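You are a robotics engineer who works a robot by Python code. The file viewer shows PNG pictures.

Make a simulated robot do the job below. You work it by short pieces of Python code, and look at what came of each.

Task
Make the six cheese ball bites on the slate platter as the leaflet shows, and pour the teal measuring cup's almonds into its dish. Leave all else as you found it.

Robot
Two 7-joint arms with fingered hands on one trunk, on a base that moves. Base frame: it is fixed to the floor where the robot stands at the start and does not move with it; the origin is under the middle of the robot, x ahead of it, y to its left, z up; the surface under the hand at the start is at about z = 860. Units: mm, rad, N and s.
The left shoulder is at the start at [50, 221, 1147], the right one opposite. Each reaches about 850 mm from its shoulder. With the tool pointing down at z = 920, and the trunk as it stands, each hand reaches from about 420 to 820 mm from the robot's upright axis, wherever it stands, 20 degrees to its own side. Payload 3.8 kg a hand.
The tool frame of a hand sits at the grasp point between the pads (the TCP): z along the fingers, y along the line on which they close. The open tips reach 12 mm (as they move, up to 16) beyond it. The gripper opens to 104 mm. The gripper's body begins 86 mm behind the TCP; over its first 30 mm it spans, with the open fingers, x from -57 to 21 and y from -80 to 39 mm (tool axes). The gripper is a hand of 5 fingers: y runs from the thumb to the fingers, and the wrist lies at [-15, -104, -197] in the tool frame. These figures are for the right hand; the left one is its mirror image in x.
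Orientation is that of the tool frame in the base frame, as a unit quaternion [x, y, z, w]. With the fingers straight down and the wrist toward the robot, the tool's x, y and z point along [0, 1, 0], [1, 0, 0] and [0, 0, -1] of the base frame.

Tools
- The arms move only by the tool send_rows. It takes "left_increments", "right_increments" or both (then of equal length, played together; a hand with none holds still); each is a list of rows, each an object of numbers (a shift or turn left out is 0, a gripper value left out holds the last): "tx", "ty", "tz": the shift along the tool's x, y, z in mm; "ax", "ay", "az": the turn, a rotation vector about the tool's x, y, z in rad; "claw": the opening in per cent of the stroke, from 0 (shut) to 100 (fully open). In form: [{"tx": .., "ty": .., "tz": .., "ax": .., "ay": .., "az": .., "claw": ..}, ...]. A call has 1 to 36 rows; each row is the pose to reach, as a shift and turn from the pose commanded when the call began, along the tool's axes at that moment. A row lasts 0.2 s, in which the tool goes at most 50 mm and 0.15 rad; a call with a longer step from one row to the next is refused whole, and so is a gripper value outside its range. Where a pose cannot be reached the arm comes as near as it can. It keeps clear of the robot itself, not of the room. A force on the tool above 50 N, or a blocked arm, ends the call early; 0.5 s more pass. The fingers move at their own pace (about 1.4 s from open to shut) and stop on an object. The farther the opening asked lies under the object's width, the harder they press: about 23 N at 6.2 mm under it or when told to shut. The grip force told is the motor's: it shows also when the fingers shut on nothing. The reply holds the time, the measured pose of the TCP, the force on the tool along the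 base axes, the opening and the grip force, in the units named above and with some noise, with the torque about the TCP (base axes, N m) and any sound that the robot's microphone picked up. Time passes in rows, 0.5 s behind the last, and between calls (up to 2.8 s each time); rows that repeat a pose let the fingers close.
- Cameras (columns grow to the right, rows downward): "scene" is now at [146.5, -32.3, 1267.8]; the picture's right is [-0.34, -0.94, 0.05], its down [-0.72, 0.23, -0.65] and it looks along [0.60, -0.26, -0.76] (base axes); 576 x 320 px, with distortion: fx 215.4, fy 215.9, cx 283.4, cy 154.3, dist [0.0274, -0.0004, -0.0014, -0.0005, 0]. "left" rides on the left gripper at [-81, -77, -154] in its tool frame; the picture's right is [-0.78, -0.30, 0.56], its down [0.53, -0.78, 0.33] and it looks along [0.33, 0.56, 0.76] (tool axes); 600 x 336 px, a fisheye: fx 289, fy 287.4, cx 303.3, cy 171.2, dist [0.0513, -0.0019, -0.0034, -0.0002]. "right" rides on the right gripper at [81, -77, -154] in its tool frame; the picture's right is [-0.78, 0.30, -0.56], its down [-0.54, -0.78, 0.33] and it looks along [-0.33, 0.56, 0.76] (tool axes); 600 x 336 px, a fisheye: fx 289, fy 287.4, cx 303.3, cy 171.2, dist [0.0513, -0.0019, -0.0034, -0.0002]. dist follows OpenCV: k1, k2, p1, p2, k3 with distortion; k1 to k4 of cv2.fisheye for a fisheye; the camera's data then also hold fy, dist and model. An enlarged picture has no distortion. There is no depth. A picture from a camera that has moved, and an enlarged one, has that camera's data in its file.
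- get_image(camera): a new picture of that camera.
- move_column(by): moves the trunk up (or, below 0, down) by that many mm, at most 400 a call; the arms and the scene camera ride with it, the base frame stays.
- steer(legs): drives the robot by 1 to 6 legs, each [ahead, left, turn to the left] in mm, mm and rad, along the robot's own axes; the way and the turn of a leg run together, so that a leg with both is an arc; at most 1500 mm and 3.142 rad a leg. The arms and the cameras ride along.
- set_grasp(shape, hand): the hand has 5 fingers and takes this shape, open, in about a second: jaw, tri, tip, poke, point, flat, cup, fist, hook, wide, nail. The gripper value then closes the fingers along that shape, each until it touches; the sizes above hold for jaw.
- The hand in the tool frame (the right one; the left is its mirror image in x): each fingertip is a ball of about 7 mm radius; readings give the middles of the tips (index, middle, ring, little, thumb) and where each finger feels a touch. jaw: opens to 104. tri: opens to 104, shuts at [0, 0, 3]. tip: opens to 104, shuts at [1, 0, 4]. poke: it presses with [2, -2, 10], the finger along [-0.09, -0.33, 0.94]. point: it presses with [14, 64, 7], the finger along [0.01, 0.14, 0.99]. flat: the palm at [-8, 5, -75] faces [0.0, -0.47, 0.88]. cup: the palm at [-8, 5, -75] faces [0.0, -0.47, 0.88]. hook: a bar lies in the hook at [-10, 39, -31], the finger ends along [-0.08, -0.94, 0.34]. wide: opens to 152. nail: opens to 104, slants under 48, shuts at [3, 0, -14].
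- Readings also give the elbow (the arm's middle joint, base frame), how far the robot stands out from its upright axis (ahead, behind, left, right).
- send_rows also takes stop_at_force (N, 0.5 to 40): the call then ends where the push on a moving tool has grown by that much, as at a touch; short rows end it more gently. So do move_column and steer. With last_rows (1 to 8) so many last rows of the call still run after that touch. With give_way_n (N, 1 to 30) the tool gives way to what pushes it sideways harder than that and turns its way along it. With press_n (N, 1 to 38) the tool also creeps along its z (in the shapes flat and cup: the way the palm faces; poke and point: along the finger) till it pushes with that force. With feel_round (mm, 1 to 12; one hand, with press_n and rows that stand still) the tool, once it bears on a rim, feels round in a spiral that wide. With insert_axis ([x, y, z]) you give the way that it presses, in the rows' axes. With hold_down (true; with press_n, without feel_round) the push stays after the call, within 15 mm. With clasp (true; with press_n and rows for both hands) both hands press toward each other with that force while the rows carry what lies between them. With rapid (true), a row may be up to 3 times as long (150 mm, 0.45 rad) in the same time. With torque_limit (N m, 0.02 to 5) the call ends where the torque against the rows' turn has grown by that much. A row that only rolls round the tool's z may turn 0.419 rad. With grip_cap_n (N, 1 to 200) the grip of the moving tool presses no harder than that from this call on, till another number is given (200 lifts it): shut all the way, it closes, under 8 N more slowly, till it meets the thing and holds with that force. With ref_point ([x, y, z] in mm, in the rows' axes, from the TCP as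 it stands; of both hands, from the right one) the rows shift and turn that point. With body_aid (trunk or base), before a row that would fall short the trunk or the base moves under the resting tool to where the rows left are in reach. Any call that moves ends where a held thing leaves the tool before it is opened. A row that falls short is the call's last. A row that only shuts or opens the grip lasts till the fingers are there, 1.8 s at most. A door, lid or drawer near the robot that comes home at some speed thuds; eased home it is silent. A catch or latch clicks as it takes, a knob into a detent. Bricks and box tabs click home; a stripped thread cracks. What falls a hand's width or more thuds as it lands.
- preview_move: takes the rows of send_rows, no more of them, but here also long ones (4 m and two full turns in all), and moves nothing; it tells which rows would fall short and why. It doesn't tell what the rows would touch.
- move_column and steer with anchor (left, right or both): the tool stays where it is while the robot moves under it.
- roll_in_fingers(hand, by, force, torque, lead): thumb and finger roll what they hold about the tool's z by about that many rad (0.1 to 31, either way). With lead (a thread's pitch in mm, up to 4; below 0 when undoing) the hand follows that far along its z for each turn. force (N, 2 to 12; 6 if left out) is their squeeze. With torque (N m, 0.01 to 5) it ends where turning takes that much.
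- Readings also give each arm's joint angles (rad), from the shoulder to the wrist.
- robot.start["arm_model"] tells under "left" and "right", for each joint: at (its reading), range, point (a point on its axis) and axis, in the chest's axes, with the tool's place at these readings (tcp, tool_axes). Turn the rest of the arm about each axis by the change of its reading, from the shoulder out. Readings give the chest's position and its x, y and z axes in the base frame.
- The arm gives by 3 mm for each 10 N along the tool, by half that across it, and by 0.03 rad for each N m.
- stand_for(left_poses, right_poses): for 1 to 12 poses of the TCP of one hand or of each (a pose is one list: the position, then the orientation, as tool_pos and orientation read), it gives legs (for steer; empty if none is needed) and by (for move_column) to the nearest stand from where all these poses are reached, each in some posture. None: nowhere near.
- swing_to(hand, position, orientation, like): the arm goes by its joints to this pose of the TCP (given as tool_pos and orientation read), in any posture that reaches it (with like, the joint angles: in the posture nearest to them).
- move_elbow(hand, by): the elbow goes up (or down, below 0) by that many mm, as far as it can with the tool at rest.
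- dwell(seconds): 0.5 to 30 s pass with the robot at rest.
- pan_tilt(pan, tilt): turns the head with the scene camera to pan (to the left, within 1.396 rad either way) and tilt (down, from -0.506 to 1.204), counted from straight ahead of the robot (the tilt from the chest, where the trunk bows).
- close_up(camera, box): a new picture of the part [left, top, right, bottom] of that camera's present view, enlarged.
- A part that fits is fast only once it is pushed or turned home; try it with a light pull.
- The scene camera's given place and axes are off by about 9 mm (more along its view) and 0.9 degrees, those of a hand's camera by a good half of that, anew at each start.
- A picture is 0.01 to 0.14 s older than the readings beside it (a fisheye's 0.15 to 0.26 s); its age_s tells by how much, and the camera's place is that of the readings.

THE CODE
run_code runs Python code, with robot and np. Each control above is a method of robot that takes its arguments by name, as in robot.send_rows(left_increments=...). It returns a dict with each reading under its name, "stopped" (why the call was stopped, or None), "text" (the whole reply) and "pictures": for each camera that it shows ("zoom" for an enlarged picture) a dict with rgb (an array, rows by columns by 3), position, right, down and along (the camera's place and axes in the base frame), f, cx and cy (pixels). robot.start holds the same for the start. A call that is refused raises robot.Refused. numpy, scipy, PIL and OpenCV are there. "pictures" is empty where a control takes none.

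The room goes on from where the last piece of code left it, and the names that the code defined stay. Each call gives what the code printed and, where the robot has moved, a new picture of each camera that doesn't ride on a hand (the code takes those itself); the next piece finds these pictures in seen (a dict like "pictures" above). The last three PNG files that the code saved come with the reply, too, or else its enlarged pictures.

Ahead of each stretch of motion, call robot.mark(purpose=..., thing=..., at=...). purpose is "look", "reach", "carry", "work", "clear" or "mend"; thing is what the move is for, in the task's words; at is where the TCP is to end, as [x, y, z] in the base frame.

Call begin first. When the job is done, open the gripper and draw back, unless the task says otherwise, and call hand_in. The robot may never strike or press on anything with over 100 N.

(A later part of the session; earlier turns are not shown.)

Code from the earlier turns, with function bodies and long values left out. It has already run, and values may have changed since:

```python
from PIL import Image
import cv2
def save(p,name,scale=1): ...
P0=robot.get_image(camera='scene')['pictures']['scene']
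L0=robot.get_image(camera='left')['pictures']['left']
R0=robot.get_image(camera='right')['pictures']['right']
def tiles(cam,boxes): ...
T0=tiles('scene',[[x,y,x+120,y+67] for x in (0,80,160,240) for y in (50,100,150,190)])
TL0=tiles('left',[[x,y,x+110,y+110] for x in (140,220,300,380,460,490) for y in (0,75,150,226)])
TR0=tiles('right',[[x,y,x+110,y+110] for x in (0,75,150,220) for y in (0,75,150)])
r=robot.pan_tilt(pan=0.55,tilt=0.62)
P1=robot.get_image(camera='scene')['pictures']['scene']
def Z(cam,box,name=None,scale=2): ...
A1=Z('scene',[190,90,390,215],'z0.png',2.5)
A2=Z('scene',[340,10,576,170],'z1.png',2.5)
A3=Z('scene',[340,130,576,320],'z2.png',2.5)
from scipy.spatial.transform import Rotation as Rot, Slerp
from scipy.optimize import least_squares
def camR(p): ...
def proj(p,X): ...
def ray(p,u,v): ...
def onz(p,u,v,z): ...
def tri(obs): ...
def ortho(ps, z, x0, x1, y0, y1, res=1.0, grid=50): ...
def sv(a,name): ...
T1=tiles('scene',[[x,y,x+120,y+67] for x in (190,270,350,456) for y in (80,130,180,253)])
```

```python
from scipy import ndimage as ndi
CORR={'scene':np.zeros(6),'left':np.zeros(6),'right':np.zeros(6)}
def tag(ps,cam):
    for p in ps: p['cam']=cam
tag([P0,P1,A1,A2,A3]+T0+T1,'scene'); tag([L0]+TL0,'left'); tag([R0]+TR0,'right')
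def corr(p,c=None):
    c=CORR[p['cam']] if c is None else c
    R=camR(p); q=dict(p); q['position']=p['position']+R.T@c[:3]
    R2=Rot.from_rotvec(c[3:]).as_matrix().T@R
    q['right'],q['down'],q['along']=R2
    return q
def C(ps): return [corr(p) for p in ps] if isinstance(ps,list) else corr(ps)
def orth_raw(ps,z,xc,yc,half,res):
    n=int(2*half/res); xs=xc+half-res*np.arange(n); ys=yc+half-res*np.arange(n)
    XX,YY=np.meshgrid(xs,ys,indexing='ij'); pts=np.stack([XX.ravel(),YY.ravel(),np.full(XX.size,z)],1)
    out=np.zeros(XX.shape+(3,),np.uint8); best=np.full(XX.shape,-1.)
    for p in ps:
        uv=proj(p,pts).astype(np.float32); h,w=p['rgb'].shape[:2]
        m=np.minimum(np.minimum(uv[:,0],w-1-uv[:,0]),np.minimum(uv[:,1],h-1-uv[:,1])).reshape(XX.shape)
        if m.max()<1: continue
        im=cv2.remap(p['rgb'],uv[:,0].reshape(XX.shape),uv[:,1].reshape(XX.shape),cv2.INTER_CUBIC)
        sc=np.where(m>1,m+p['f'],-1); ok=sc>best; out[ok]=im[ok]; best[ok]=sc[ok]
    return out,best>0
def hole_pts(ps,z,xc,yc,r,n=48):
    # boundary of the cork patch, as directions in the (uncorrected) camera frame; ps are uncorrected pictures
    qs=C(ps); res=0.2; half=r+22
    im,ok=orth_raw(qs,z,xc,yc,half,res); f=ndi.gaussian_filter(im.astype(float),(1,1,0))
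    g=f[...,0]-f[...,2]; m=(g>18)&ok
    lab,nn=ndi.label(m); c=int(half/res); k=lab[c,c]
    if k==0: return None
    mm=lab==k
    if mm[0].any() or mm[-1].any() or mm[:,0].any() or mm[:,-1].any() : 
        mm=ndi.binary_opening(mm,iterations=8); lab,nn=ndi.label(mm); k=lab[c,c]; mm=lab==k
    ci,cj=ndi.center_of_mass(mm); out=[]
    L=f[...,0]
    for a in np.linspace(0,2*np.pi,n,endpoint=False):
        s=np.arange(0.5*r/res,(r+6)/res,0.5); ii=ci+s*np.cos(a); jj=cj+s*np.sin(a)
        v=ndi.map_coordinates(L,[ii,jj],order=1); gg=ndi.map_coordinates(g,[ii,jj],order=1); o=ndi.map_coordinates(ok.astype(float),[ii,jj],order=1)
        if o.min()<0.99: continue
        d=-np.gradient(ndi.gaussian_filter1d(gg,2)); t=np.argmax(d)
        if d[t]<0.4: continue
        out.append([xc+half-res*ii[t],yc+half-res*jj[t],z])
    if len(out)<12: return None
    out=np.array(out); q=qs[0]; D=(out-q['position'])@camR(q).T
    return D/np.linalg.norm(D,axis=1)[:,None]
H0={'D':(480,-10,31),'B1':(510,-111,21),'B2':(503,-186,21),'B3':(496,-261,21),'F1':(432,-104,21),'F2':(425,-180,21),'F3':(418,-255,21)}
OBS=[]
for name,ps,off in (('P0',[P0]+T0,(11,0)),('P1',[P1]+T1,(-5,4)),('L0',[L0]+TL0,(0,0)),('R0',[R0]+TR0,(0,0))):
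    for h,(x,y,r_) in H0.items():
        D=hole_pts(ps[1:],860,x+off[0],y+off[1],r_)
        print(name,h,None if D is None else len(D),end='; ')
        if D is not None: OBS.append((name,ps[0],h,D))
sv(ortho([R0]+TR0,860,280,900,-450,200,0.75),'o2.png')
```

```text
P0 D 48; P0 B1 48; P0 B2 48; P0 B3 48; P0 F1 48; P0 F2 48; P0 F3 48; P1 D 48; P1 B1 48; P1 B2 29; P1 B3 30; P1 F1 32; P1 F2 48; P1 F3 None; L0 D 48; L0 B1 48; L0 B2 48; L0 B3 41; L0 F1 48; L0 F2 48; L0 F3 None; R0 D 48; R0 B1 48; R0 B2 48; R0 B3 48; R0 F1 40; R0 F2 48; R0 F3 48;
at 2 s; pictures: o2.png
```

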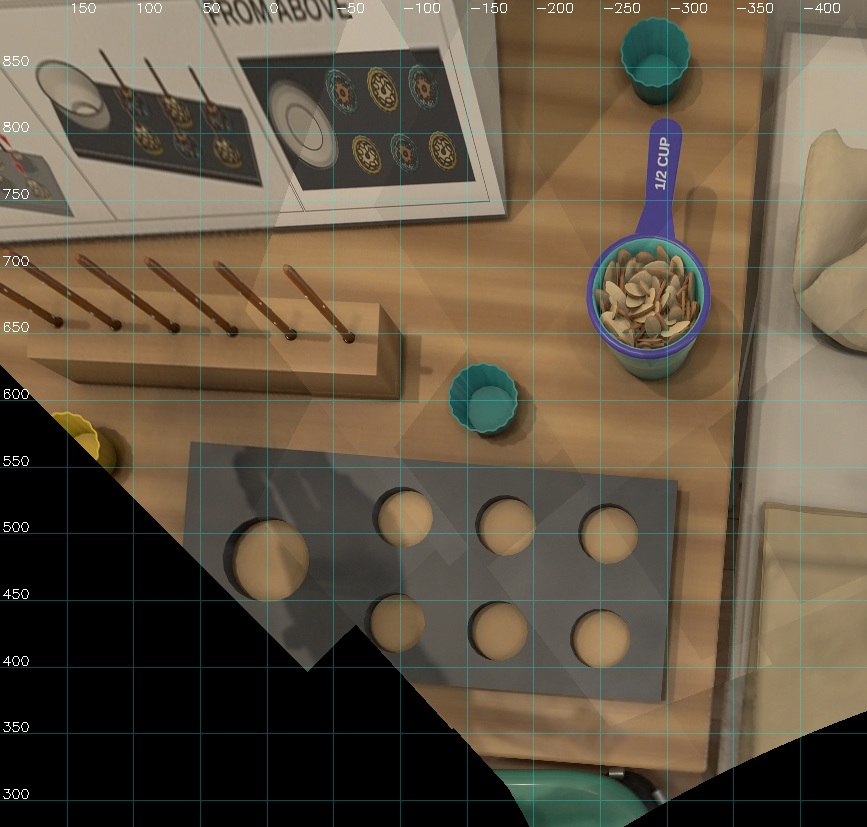

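```python
HN=list(H0)
def wray(p,D,c):
    q=corr(p,c); return q['position'],D@camR(q)
PTS=[]  # list of list of (picture, camdir)
def camdir(p,u,v): return camR(p)@ray(p,u,v)
def bundle(verbose=True,extra=None):
    cams=['scene','left','right']
    x0=np.concatenate([CORR[c] for c in cams]+[[HH[h][0],HH[h][1]] for h in HN]+[HZ])
    def res(x,parts=False):
        cc={c:x[6*i:6*i+6] for i,c in enumerate(cams)}; hc=x[18:32].reshape(7,2); zt,zb,rD,rS=x[32:36]
        out=[];info=[]
        for name,p,h,D in OBS:
            o,W=wray(p,D,cc[p['cam']]); c=hc[HN.index(h)]; r=rD if h=='D' else rS
            d=[np.linalg.norm((o+W*((z-o[2])/W[:,2])[:,None])[:,:2]-c,axis=1) for z in (zt,zb)]
            e=np.maximum(*d)-r; out.append(e/0.5); info.append((name,h,np.round(np.median(np.abs(e)),2)))
        pe=[]
        cache={}
        for ob in PTS:
            A=np.zeros((3,3)); b=np.zeros(3); ls=[]
            for p,D in ob:
                k=id(p)
                if k not in cache:
                    q=corr(p,cc[p['cam']]); cache[k]=(q['position'],camR(q))
                o,R=cache[k]; W=D@R; M=np.eye(3)-np.outer(W,W); A+=M; b+=M@o; ls.append((M,o))
            X=np.linalg.solve(A,b)
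            for M,o in ls: pe.append(M@(X-o)/0.5)
        if pe: out.append(np.concatenate(pe))
        if extra: out.append(extra(cc,x))
        pri=np.concatenate([cc[c]/(np.array([5,5,8,.01,.01,.01])*(1 if c=='scene' else 0.55)) for c in cams])
        if parts: return info,pe
        e=np.concatenate(out); e=np.sign(e)*np.sqrt(np.log1p(e**2))*0.5
        return np.concatenate([e,pri])
    s=least_squares(res,x0,x_scale='jac',max_nfev=40)
    x=s.x
    for i,c in enumerate(cams): CORR[c]=x[6*i:6*i+6]
    for i,h in enumerate(HN): HH[h]=x[18+2*i:20+2*i]
    HZ[:]=x[32:36]
    if verbose:
        np.set_printoptions(precision=4,suppress=True)
        print(CORR); print({h:HH[h].round(1) for h in HN},HZ)
        info,pe=res(x,True); print(info)
        if pe: print('pts',np.percentile(np.linalg.norm(pe,axis=1)*0.5,[50,90,100]))
        cov=np.linalg.inv(s.jac.T@s.jac); print('sd',np.sqrt(np.diag(cov)).round(3))
HH={h:np.array(H0[h][:2],float) for h in HN}; HZ=np.array([868.,862,31,21])
bundle()
```

```text
{'scene': array([-3.7683, -0.8591, -1.2492, -0.0029,  0.0165, -0.0194]), 'left': array([ 1.5103, -0.3323, -3.5191, -0.0025,  0.002 , -0.0089]), 'right': array([ 0.0313,  1.0427,  0.713 , -0.0034,  0.003 , -0.0006])}
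{'D': array([475.8, -16.1]), 'B1': array([ 505.9, -113.5]), 'B2': array([ 499.9, -187. ]), 'B3': array([ 493.9, -260.5]), 'F1': array([ 430.4, -107.4]), 'F2': array([ 424.4, -181. ]), 'F3': array([ 418.4, -254.5])} [874.324  867.878   30.4636  21.5375]
[('P0', 'D', np.float64(0.14)), ('P0', 'B1', np.float64(0.11)), ('P0', 'B2', np.float64(0.06)), ('P0', 'B3', np.float64(0.09)), ('P0', 'F1', np.float64(0.06)), ('P0', 'F2', np.float64(0.06)), ('P0', 'F3', np.float64(0.07)), ('P1', 'D', np.float64(0.09)), ('P1', 'B1', np.float64(0.08)), ('P1', 'B2', np.float64(0.05)), ('P1', 'B3', np.float64(0.08)), ('P1', 'F1', np.float64(0.06)), ('P1', 'F2', np.float64(0.08)), ('L0', 'D', np.float64(0.23)), ('L0', 'B1', np.float64(0.08)), ('L0', 'B2', np.float64(0.06)), ('L0', 'B3', np.float64(0.09)), ('L0', 'F1', np.float64(0.07)), ('L0', 'F2', np.float64(0.06)), ('R0', 'D', np.float64(0.19)), ('R0', 'B1', np.float64(0.06)), ('R0', 'B2', np.float64(0.04)), ('R0', 'B3', np.float64(0.07)), ('R0', 'F1', np.float64(0.08)), ('R0', 'F2', np.float64(0.09)), ('R0', 'F3', np.float64(0.08))]
sd [0.891 1.877 1.685 0.001 0.003 0.002 1.646 1.874 2.918 0.004 0.004 0.003
 2.093 1.752 2.912 0.004 0.003 0.002 2.611 1.477 2.877 1.598 2.905 1.778
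 2.944 2.067 2.394 1.407 2.429 1.605 2.476 1.918 3.938 3.976 0.226 0.154]
at 2 s; pictures: none, as the robot has not moved
```

```python
def state(): 
    return ST
ST=robot.start
def pose(h,s=None):
    s=s or ST
    return np.array(s[h+'_tool_pos'],float),Rot.from_quat(s[h+'_orientation'])
def tips(h,s=None):
    s=s or ST
    p,R=pose(h,s); return p+R.apply(np.array(s[h+'_fingertips']))
def ZC(cam,X,half_mm,base=None):
    # zoom round a world point
    b=base or robot.get_image(camera=cam)['pictures'][cam]; b['cam']=cam
    u,v=proj(corr(b),X)[0]; d=np.linalg.norm(np.array(X)-b['position']); hp=b['f']*half_mm/d
    H,W=b['rgb'].shape[:2]
    hx=hp*(1.8 if cam=='scene' else 1); hx=max(hx,12); hp=max(hp,12)
    box=[max(0,u-hx),max(0,v-hp),min(W,u+hx),min(H,v+hp)]
    p=robot.close_up(camera=cam,box=[int(round(t)) for t in box])['pictures']['zoom']; p['cam']=cam
    return p
def draw(p,pts=(),circles=(),spheres=(),scale=2,gamma=0.7,lines=()):
    q=corr(p); im=cv2.resize(p['rgb'],None,fx=scale,fy=scale,interpolation=cv2.INTER_CUBIC); im=(255*(im/255.)**gamma).astype(np.uint8)
    def px(X): return (proj(q,X)+0.5)*scale-0.5
    def poly(X,col):
        uv=px(X)
        for a in uv:
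            if abs(a).max()<5000: cv2.circle(im,tuple(np.round(a*8).astype(int)),8,col,-1,cv2.LINE_AA,3)
    a=np.linspace(0,2*np.pi,48,endpoint=False)
    for X in pts:
        uv=px(X)[0]
        if abs(uv).max()<5000: cv2.drawMarker(im,tuple(np.round(uv).astype(int)),(255,0,0),cv2.MARKER_CROSS,10,1)
    for X,r in circles: poly(np.array(X)+r*np.stack([np.cos(a),np.sin(a),0*a],1),(0,255,0))
    for X,r in spheres:
        d=np.array(X)-q['position']; dn=np.linalg.norm(d); d/=dn; e1=np.cross(d,[0.1,0.2,1]); e1/=np.linalg.norm(e1); e2=np.cross(d,e1)
        poly(np.array(X)+r/np.sqrt(1-(r/dn)**2)*(np.outer(np.cos(a),e1)+np.outer(np.sin(a),e2)),(255,0,255))
    for A,B in lines: poly(np.linspace(A,B,30),(0,255,255))
    return im
ims=[]
for h in ('left','right'):
    t=tips(h); row=[]
    for i in (0,4):
        p=ZC(h,t[i],28); row.append(cv2.resize(draw(p,spheres=[(x,7) for x in t],scale=1),(600,600)))
    ims.append(np.hstack(row))
sv(np.vstack(ims),'a.png')
t=tips('left'); p=ZC('scene',t[[0,4]].mean(0),50); sv(draw(p,spheres=[(x,7) for x in t],scale=2),'b.png')
sv(ortho(C([P0]+T0),860,280,900,-450,450,0.6),'o0.png')
```

```text
at 2 s; pictures: a.png, b.png, o0.png
```

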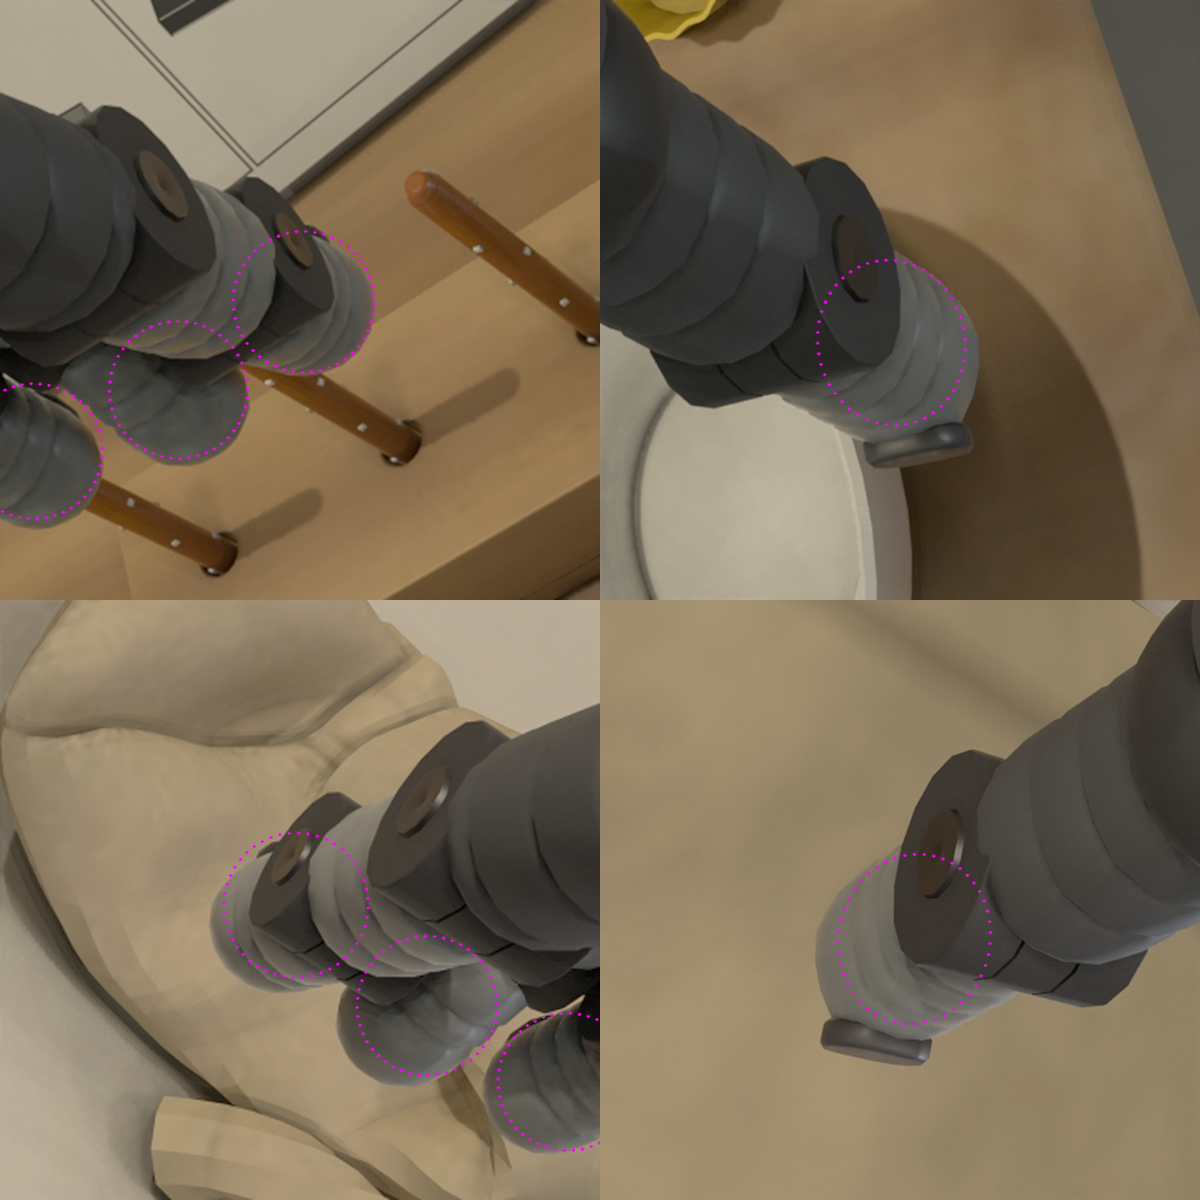

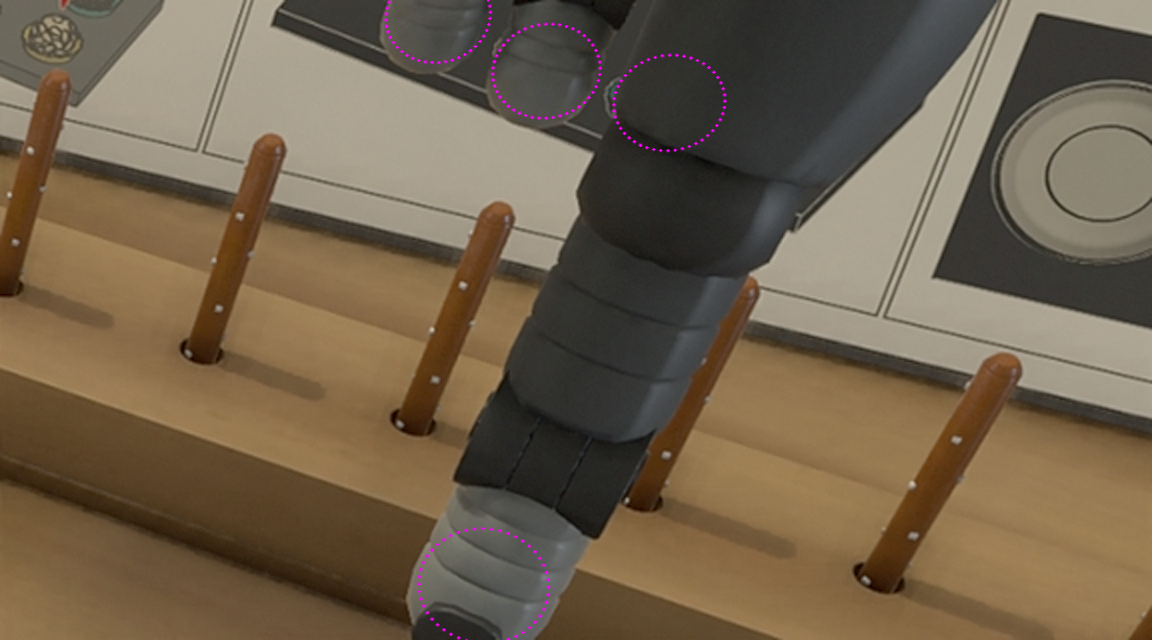

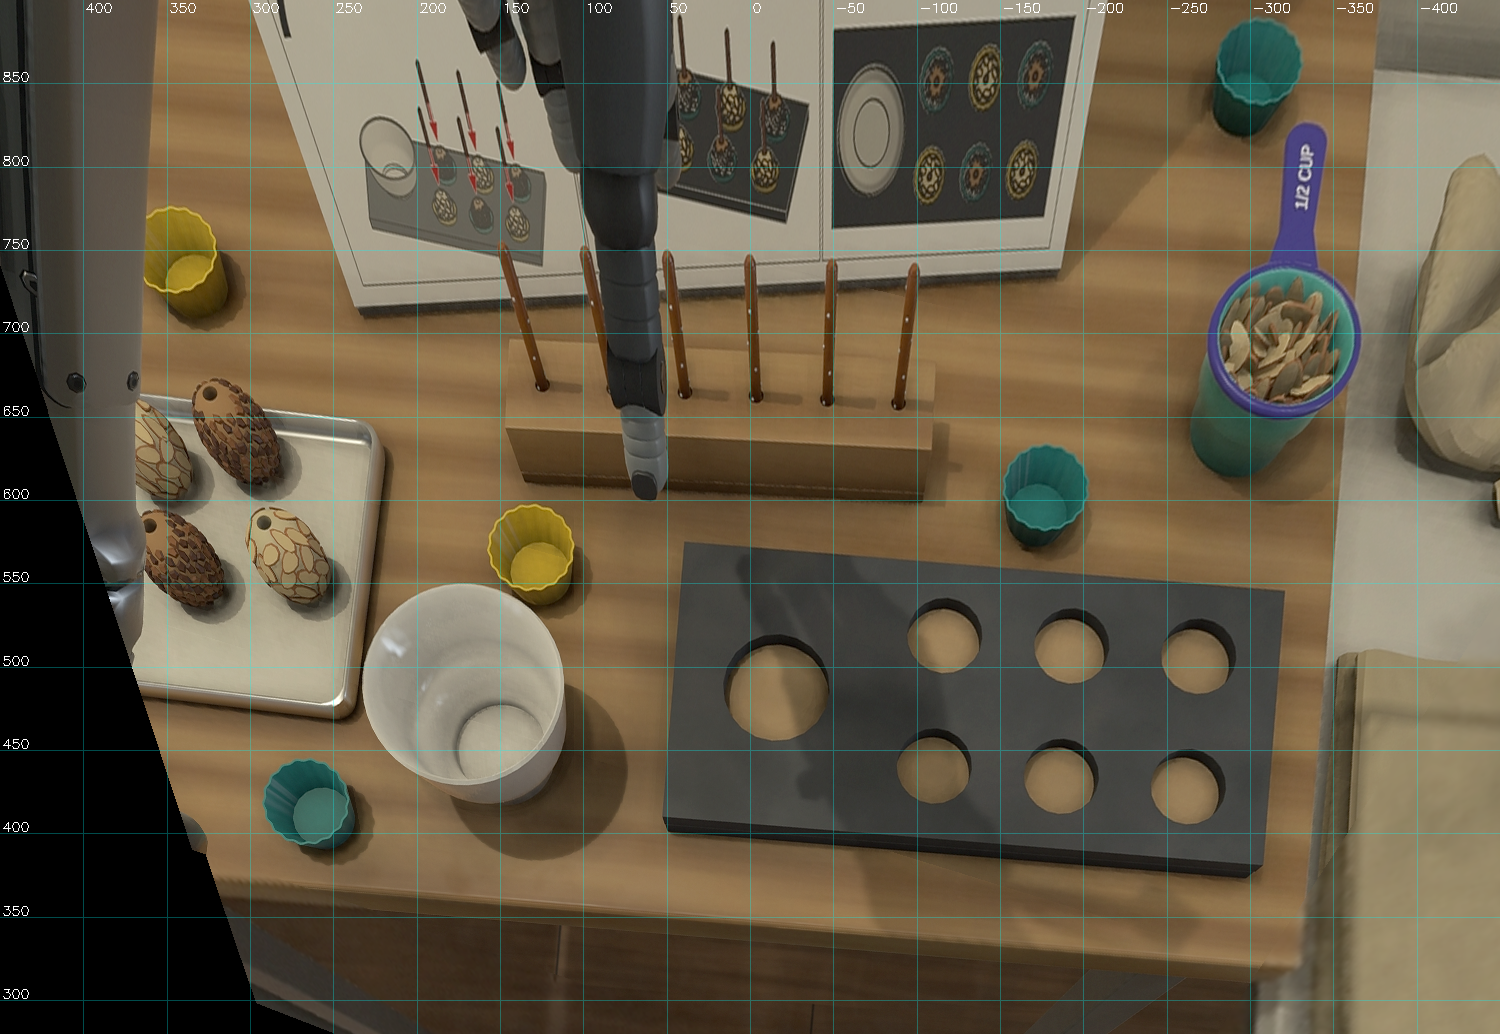

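```python
# fingertip ties (middle finger ball centre), from the zooms of the last call
FT=[]
for h,(u,v) in (('left',(181,395)),('right',(413,410))):
    t=tips(h); p=ZC(h,t[0],28); s=p['rgb'].shape
    FT.append((p,camdir(p,u*s[1]/600,v*s[0]/600),t[1]))
t=tips('left'); p=ZC('scene',t[[0,4]].mean(0),50)
FT.append((p,camdir(p,543/2,75/2),t[1])); FT.append((p,camdir(p,436/2,24/2),t[2]))
def extra(cc,x):
    e=[]
    for p,D,X in FT:
        o,W=wray(p,D,cc[p['cam']]); d=X-o; e.append((d-W*(d@W))/0.25)
    return np.concatenate(e)
# leaflet plane from corners
def plane_img(ps,O,e1,e2,w,h,res):
    a=np.arange(0,w,res); b=np.arange(0,h,res); B,A=np.meshgrid(b,a,indexing='ij')
    pts=O+A.reshape(-1,1)*e1+B.reshape(-1,1)*e2
    out=np.zeros(A.shape+(3,),np.uint8); best=np.full(A.shape,-1.)
    for p in ps:
        uv=proj(p,pts).astype(np.float32); H,W=p['rgb'].shape[:2]
        m=np.minimum(np.minimum(uv[:,0],W-1-uv[:,0]),np.minimum(uv[:,1],H-1-uv[:,1])).reshape(A.shape)
        if m.max()<1: continue
        im=cv2.remap(p['rgb'],uv[:,0].reshape(A.shape),uv[:,1].reshape(A.shape),cv2.INTER_CUBIC)
        sc=np.where(m>1,m+p['f'],-1); ok=sc>best; out[ok]=im[ok]; best[ok]=sc[ok]
    return out
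T1b=tiles('scene',[[x,y,x+120,y+67] for x in (350,456) for y in (15,60)]); tag(T1b,'scene')
c0,e=tri([(corr(A2),992/2.5,779/2.5),(corr(L0),859/2,57/2)]); print(c0,e)
c1,e=tri([(corr(A2),313/2.5,65/2.5),(corr(L0),193/2,133/2)]); print(c1,e)
c2=onz(corr(P0),259/2.5,297/2.5,c0[2]); print(c2)
e1=(c0-c2); wd=np.linalg.norm(e1); e1/=wd; e2=c2-c1; e2-=e1*(e2@e1); ht=np.linalg.norm(e2); e2/=ht
LEAF=(c2-e2*ht,e1,e2,wd,ht)
views={'P0':[P0]+T0,'P1':[P1,A2]+T1+T1b,'L0':[L0]+TL0,'R0':[R0]+TR0}
rect={k:plane_img(C(v),*LEAF,0.5) for k,v in views.items()}
sv(np.vstack([np.hstack([rect['P0'],rect['P1']]),np.hstack([rect['L0'],rect['R0']])]),'a.png')
```

```text
[ 730.8527 -183.4083  865.6324] [np.float64(0.4), np.float64(0.4)]
[ 862.7166  242.3271 1122.7965] [np.float64(1.0), np.float64(1.0)]
[706.6541 233.2852 865.6324]
at 2 s; pictures: a.png
```

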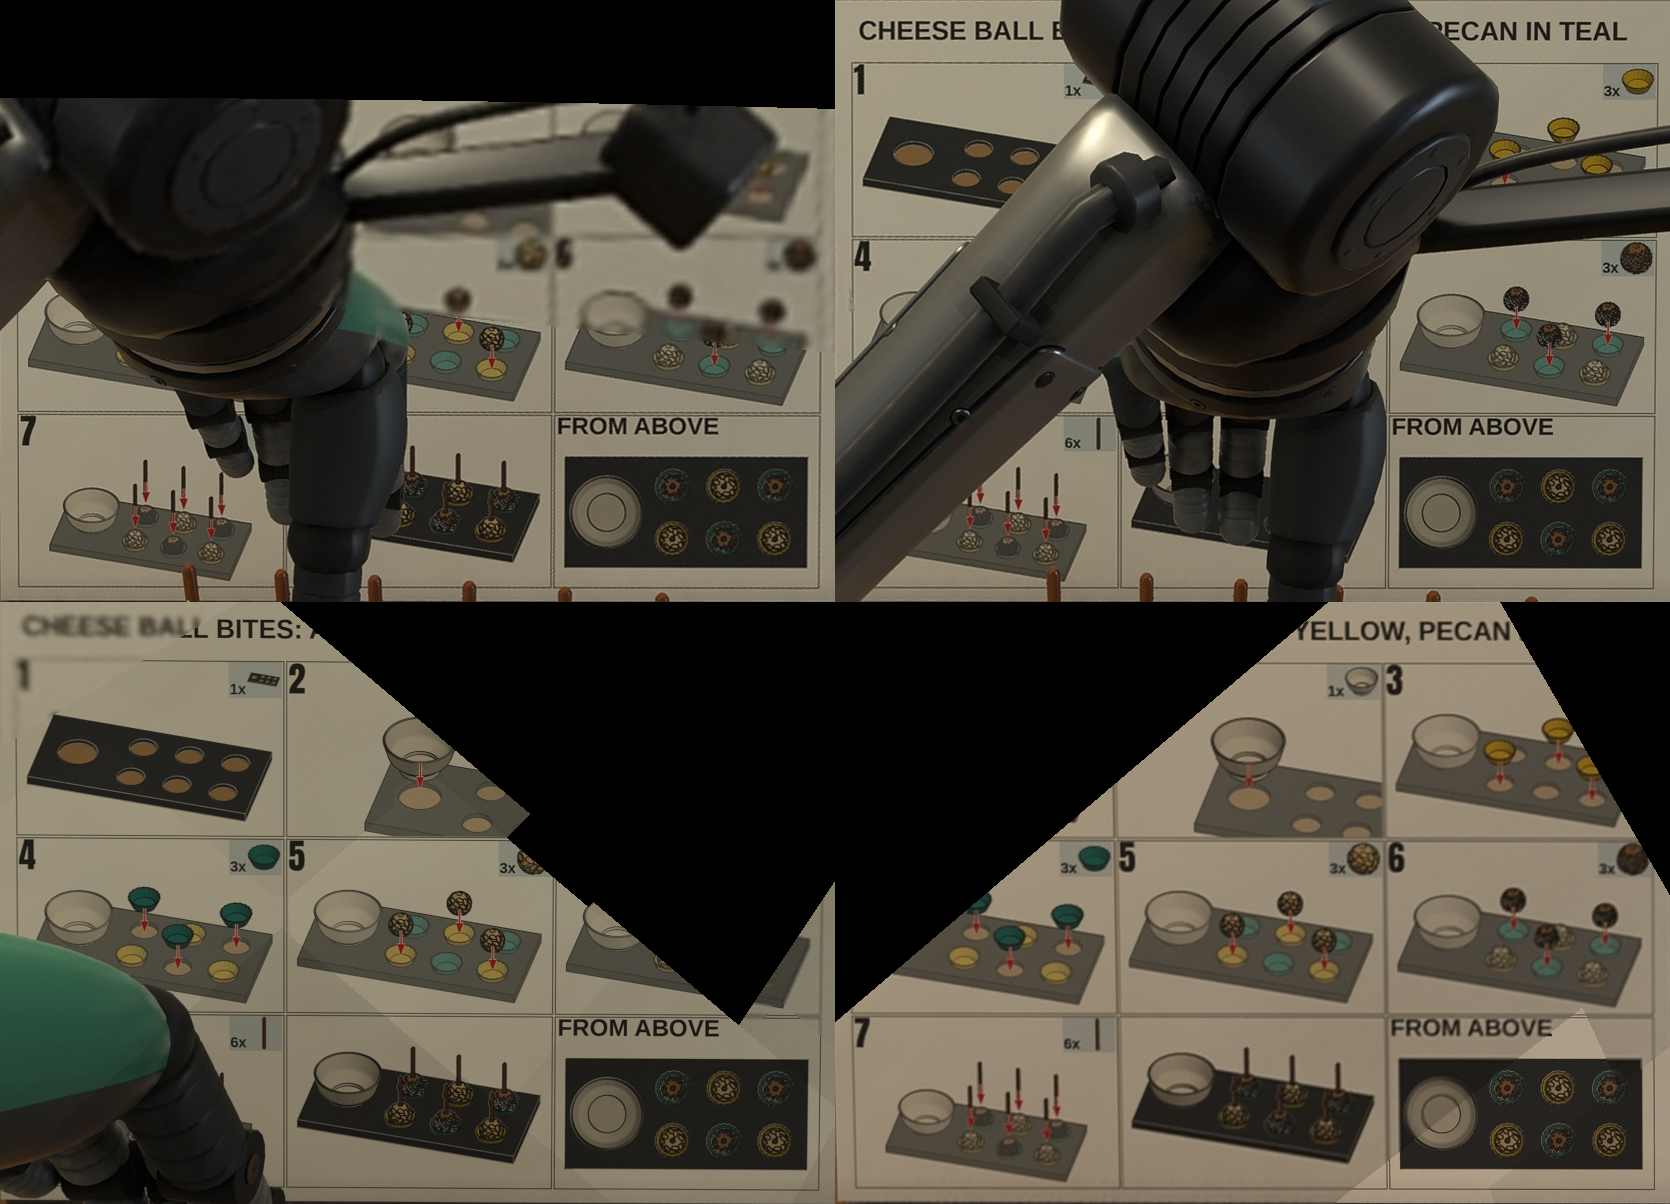

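```python
def gray(a): return cv2.cvtColor(a,cv2.COLOR_RGB2GRAY).astype(np.float32)
def subpeak(c):
    _,mx,_,(x,y)=cv2.minMaxLoc(c)
    if x in (0,c.shape[1]-1) or y in (0,c.shape[0]-1): return 0,0,0
    dx=(c[y,x-1]-c[y,x+1])/(2*(c[y,x-1]-2*c[y,x]+c[y,x+1])); dy=(c[y-1,x]-c[y+1,x])/(2*(c[y-1,x]-2*c[y,x]+c[y+1,x]))
    return mx,x+dx,y+dy
LP=[(60,30),(30,80),(80,150),(180,160),(255,80),(295,80),(420,170),(25,255),(70,320),(150,320),(255,255),(295,255),(345,320),(460,320),(565,255),(615,315),(715,350),(790,255),(30,430),(90,510),(180,510),(255,430),(345,475),(480,510),(590,425),(690,425),(605,510),(672,485),(775,485),(672,540),(775,540),(770,30),(700,30),(790,80),(725,135)]
PTS=[]
G={k:cv2.GaussianBlur(gray(v),(0,0),1.2) for k,v in rect.items()}
for (a,b) in LP:
    best=[]
    for ref in G:
        T=G[ref][b-18:b+19,a-18:a+19]
        if T.min()<5 or T.std()<5 or T.max()<90: continue
        got=[(ref,a,b)]
        for k in G:
            if k==ref: continue
            S=G[k][max(b-24,0):b+25,max(a-24,0):a+25]
            if S.min()<5: continue
            mx,x,y=subpeak(cv2.matchTemplate(S,T,cv2.TM_CCOEFF_NORMED))
            if mx>0.93: got.append((k,max(a-24,0)+18+x,max(b-24,0)+18+y))
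        if len(got)>len(best): best=got
    if len(best)>=2:
        ob=[]
        for k,x,y in best:
            X=LEAF[0]+LEAF[1]*x*0.5+LEAF[2]*y*0.5; p=views[k][0]; q=corr(p); D=camR(q)@(X-q['position']); ob.append((p,D/np.linalg.norm(D)))
        PTS.append(ob)
print(len(PTS),[len(o) for o in PTS])
bundle(extra=extra)
```

```text
19 [2, 2, 2, 2, 2, 2, 3, 2, 2, 2, 3, 3, 2, 3, 4, 4, 3, 4, 4]
{'scene': array([-4.0513, -1.3406, -1.5682, -0.0023,  0.0173, -0.0196]), 'left': array([ 0.8085, -0.8107, -3.1268, -0.0019,  0.0037, -0.0104]), 'right': array([ 1.3136,  0.2978,  0.7314, -0.0042,  0.0029, -0.001 ])}
{'D': array([476.6, -16.3]), 'B1': array([ 506.8, -113.8]), 'B2': array([ 500.8, -187.5]), 'B3': array([ 494.9, -261.2]), 'F1': array([ 431.2, -107.7]), 'F2': array([ 425.2, -181.5]), 'F3': array([ 419.2, -255.1])} [874.3928 867.9852  30.5099  21.5708]
[('P0', 'D', np.float64(0.12)), ('P0', 'B1', np.float64(0.1)), ('P0', 'B2', np.float64(0.06)), ('P0', 'B3', np.float64(0.11)), ('P0', 'F1', np.float64(0.06)), ('P0', 'F2', np.float64(0.06)), ('P0', 'F3', np.float64(0.07)), ('P1', 'D', np.float64(0.11)), ('P1', 'B1', np.float64(0.07)), ('P1', 'B2', np.float64(0.05)), ('P1', 'B3', np.float64(0.06)), ('P1', 'F1', np.float64(0.07)), ('P1', 'F2', np.float64(0.07)), ('L0', 'D', np.float64(0.19)), ('L0', 'B1', np.float64(0.06)), ('L0', 'B2', np.float64(0.05)), ('L0', 'B3', np.float64(0.05)), ('L0', 'F1', np.float64(0.07)), ('L0', 'F2', np.float64(0.07)), ('R0', 'D', np.float64(0.19)), ('R0', 'B1', np.float64(0.06)), ('R0', 'B2', np.float64(0.05)), ('R0', 'B3', np.float64(0.09)), ('R0', 'F1', np.float64(0.08)), ('R0', 'F2', np.float64(0.09)), ('R0', 'F3', np.float64(0.08))]
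pts [0.0731 0.2318 0.5113]
sd [0.536 0.747 0.44  0.001 0.001 0.001 0.549 0.718 0.906 0.002 0.002 0.002
 0.741 0.567 1.249 0.002 0.002 0.001 0.847 0.329 0.934 0.33  0.945 0.41
 0.959 0.539 0.778 0.307 0.789 0.387 0.809 0.518 1.172 1.167 0.127 0.078]
at 2 s; pictures: none, as the robot has not moved
```

```python
def crop(ps,z,xc,yc,half,size=400,circles=(),grid=10):
    res=2*half/size
    im,ok=orth_raw(C(ps),z,xc,yc,half,res); im=im[:size,:size]; im=np.ascontiguousarray((255*(im/255.)**0.65).astype(np.uint8))
    ov=im.copy()
    for x in np.arange(np.ceil((xc-half)/grid)*grid,xc+half,grid):
        i=int(round((xc+half-x)/res)); cv2.line(ov,(0,i),(size,i),(0,255,255),1); cv2.putText(im,str(int(x)),(1,i-1),0,0.33,(255,255,255),1); cv2.putText(ov,str(int(x)),(1,i-1),0,0.33,(255,255,255),1)
    for y in np.arange(np.ceil((yc-half)/grid)*grid,yc+half,grid):
        j=int(round((yc+half-y)/res)); cv2.line(ov,(j,0),(j,size),(0,255,255),1); cv2.putText(im,str(int(y)),(j+1,10),0,0.33,(255,255,255),1); cv2.putText(ov,str(int(y)),(j+1,10),0,0.33,(255,255,255),1)
    im=cv2.addWeighted(im,0.8,ov,0.2,0)
    for x,y,r in circles:
        for a in np.linspace(0,2*np.pi,40,endpoint=False):
            cv2.circle(im,(int(8*(yc+half-y-r*np.sin(a))/res),int(8*(xc+half-x-r*np.cos(a))/res)),8,(255,0,0),-1,cv2.LINE_AA,3)
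    return im
def mosaic(rows): return np.vstack([np.hstack(r) for r in rows])
V=views
sv(mosaic([[crop(V[k],z,578,-170,40) for k in V] for z in (880,862)]+[[crop(V[k],912,640,-285,60) for k in V]]),'a.png')
sv(mosaic([[crop(V[k],z,450,150,80,530) for k in ('P0','P1','L0')] for z in (910,868)]),'b.png')
```

```text
at 2 s; pictures: a.png, b.png
```

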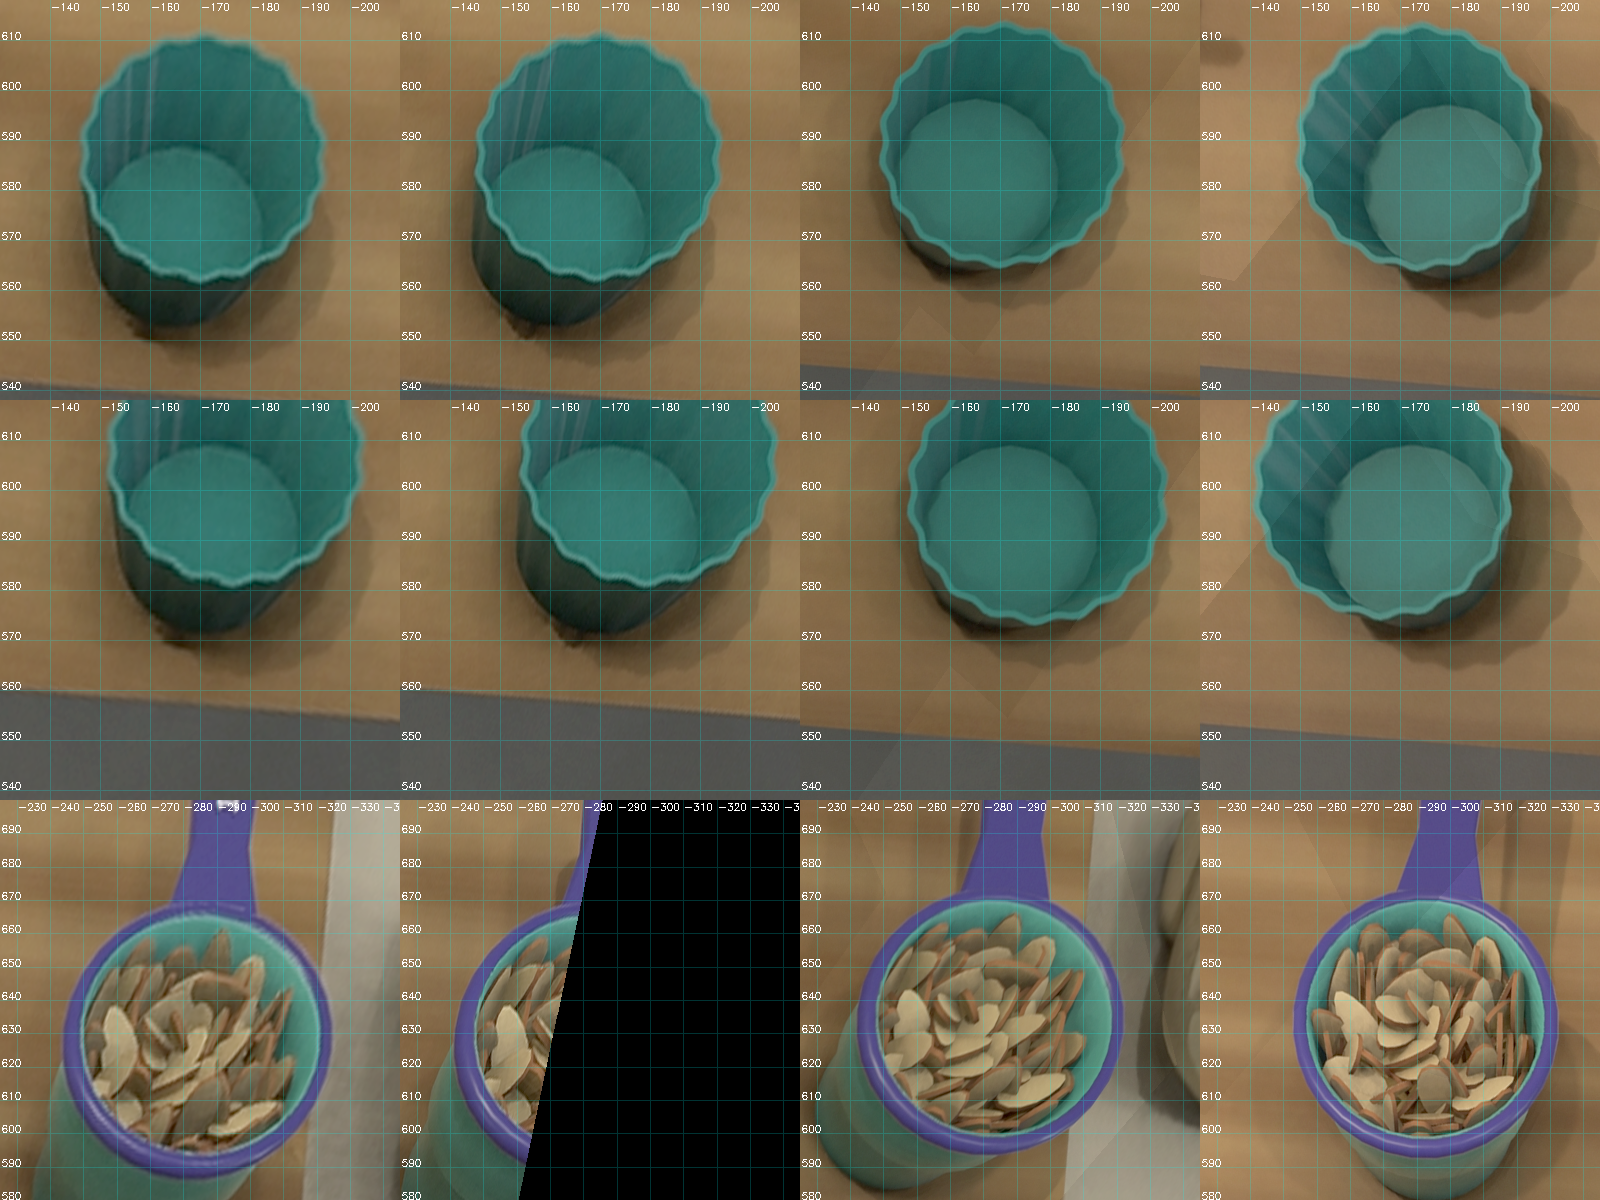

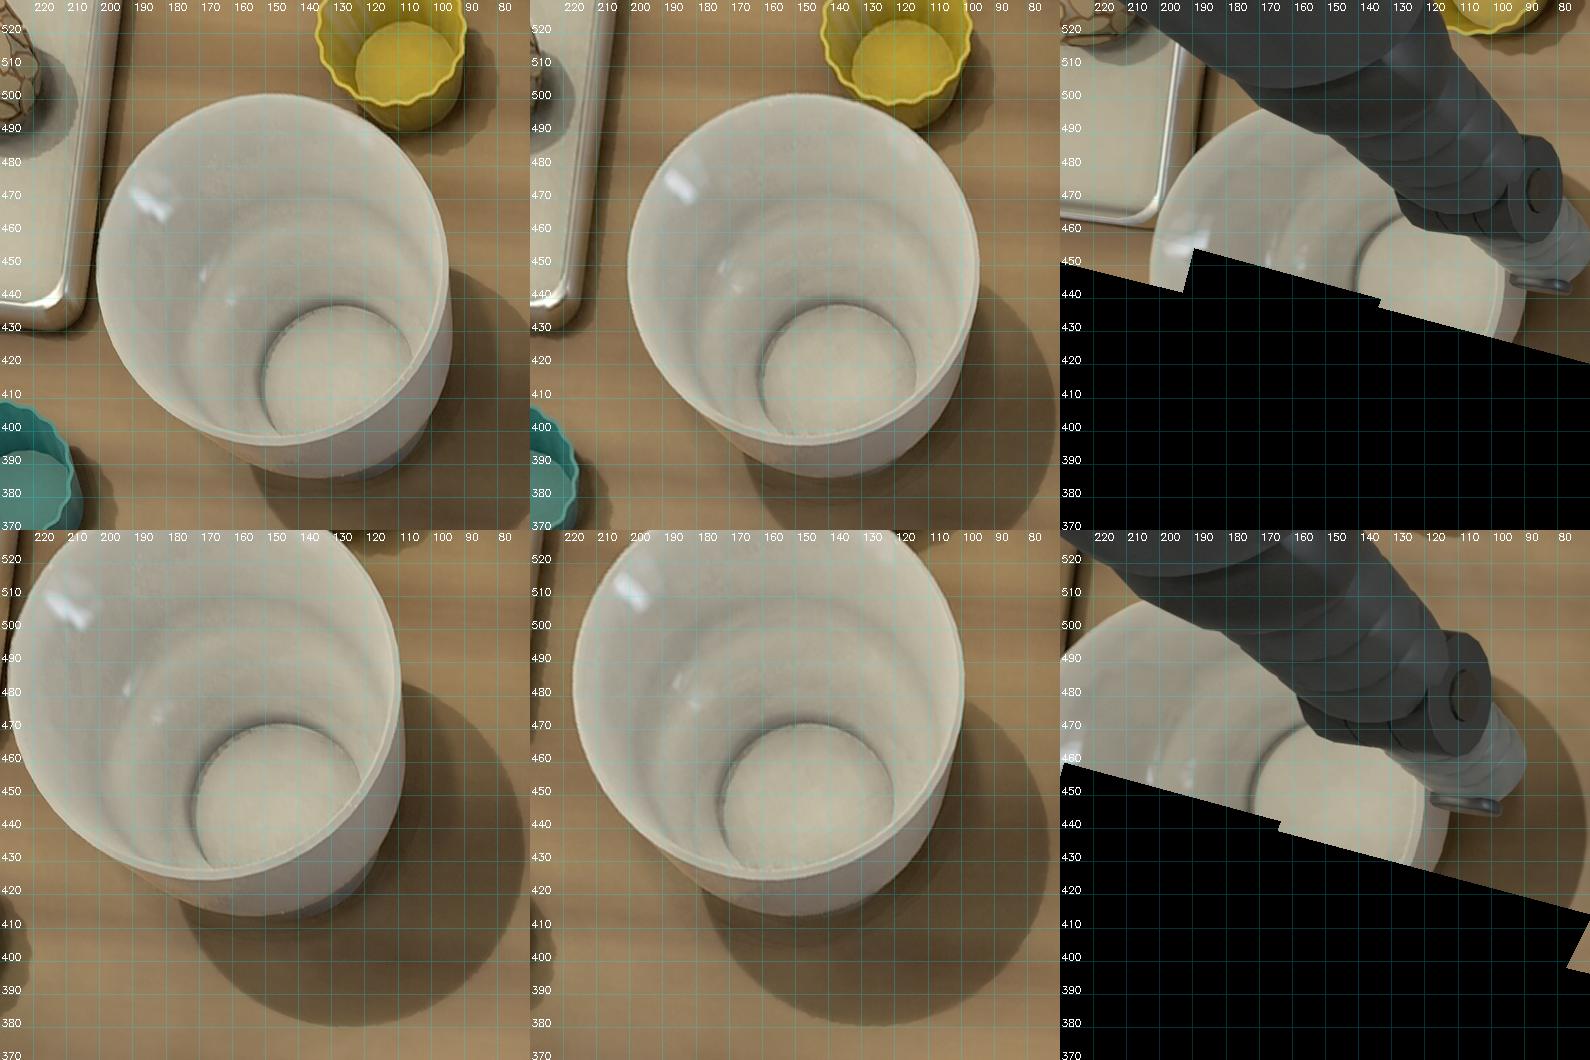

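```python
def edge_pts(ps,x,y,z,r,w,mode,n=64,chan=None,arc=None):
    qs=C(ps); res=0.15; half=r+w+3
    im,ok=orth_raw(qs,z,x,y,half,res); f=ndi.gaussian_filter(im.astype(float),(1.2,1.2,0))
    c=half/res; out=[]; s=np.arange((r-w)/res,(r+w)/res,0.5)
    for a in np.linspace(0,2*np.pi,n,endpoint=False):
        ii=c-s*np.cos(a); jj=c-s*np.sin(a)
        if ndi.map_coordinates(ok.astype(float),[ii,jj],order=1).min()<0.99: continue
        v=np.stack([ndi.map_coordinates(f[...,k],[ii,jj],order=1) for k in range(3)],1)
        if mode=='ridge':
            g=v@(np.array([0,1.,0]) if chan is None else np.array(chan,float)); d=-ndi.gaussian_filter1d(g,0.5/res*2,order=2,mode='nearest')*100
        else:
            dv=ndi.gaussian_filter1d(v,3,order=1,axis=0,mode='nearest')
            d=np.linalg.norm(dv,axis=1) if chan is None else -dv@np.array(chan,float)
        t=np.argmax(d)
        if t<2 or t>len(s)-3 or d[t]<0.15: continue
        out.append([x+s[t]*res*np.cos(a),y+s[t]*res*np.sin(a),z])
    if len(out)<6: return None
    out=np.array(out); o=qs[0]['position']; W=out-o
    return o,W/np.linalg.norm(W,axis=1)[:,None]
def fit_circle(vs,x,y,z,r,w=4,mode='ridge',chan=None,fixz=False,fixr=False,it=2,fs=0.4):
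    p=np.array([x,y,z,r],float)
    for i in range(it):
        E=[e for e in (edge_pts(v,*p,w if i==0 else min(w,2.),mode,chan=chan) for v in vs) if e is not None]
        def res(q):
            e=[np.linalg.norm((o+W*((q[2]-o[2])/W[:,2])[:,None])[:,:2]-q[:2],axis=1)-q[3] for o,W in E]
            return np.concatenate(e)
        def rr(q):
            e=res(q); e=np.sign(e)*np.sqrt(np.log1p((e/fs)**2))
            return np.concatenate([e,[(q[2]-z)*(100 if fixz else .01),(q[3]-r)*(100 if fixr else .01)]])
        p=least_squares(rr,p).x
    e=res(p); return p.round(2),int((np.abs(e)<0.6).sum()),len(e)
print('teal mid',fit_circle(list(V.values()),591,-171,876.5,23.5))
print('teal mid floor',fit_circle(list(V.values()),592,-171.5,862.5,16.5,mode='edge',w=2))
print('teal far',fit_circle(list(V.values()),840,-295,876.5,23.5,w=6))
print('teal near',fit_circle([V['P0'],V['P1']],407,256,876.5,23.5,w=6))
print('yel near',fit_circle([V['P0'],V['P1'],V['L0']],552,125,876.5,23.5,w=6))
print('yel far',fit_circle([V['P0'],V['P1']],727,328,876.5,23.5,w=6))
print('bowl',fit_circle([V['P0'],V['P1'],V['L0']],447,147,912,52.5,mode='edge',chan=[0,0,1]))
print('bowl floor',fit_circle([V['P0'],V['P1'],V['L0']],447,147,868,26,mode='ridge',chan=[0,-1,0]))
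print('mcup',fit_circle([V['P0'],V['R0'],V['L0']],638,-288,904,40.5,mode='edge',chan=[-0.5,-0.5,1]))
sv(mosaic([[crop(V[k],896,590,345,115,660,grid=20) for k in ('P0','P1')],[crop(V['L0'],896,590,345,115,660,grid=20),crop(V['P0'],904,700,-290,115,660,grid=20)]]),'a.png')
sv(mosaic([[crop(V[k],924,625,y,65,400) for k in V] for y in (80,-40)]+[[crop(V[k],884,625,y,65,400) for k in V] for y in (-40,)]),'b.png')
```

```text
teal mid (array([ 591.57, -172.02,  875.75,   24.08]), 251, 256)
teal mid floor (array([ 591.65, -172.05,  861.53,   17.55]), 153, 256)
teal far (array([ 838.26, -295.95,  875.59,   24.14]), 191, 255)
teal near (array([409.61, 255.46, 875.82,  24.02]), 128, 128)
yel near (array([556.9 , 125.82, 875.36,  24.08]), 167, 191)
yel far (array([725.07, 330.1 , 877.85,  24.07]), 88, 122)
bowl (array([447.31, 147.1 , 911.74,  52.88]), 130, 152)
bowl floor (array([446.57, 146.58, 866.87,  26.64]), 100, 156)
mcup (array([ 642.71, -291.89,  900.68,   41.59]), 164, 186)
at 2 s; pictures: a.png, b.png
```

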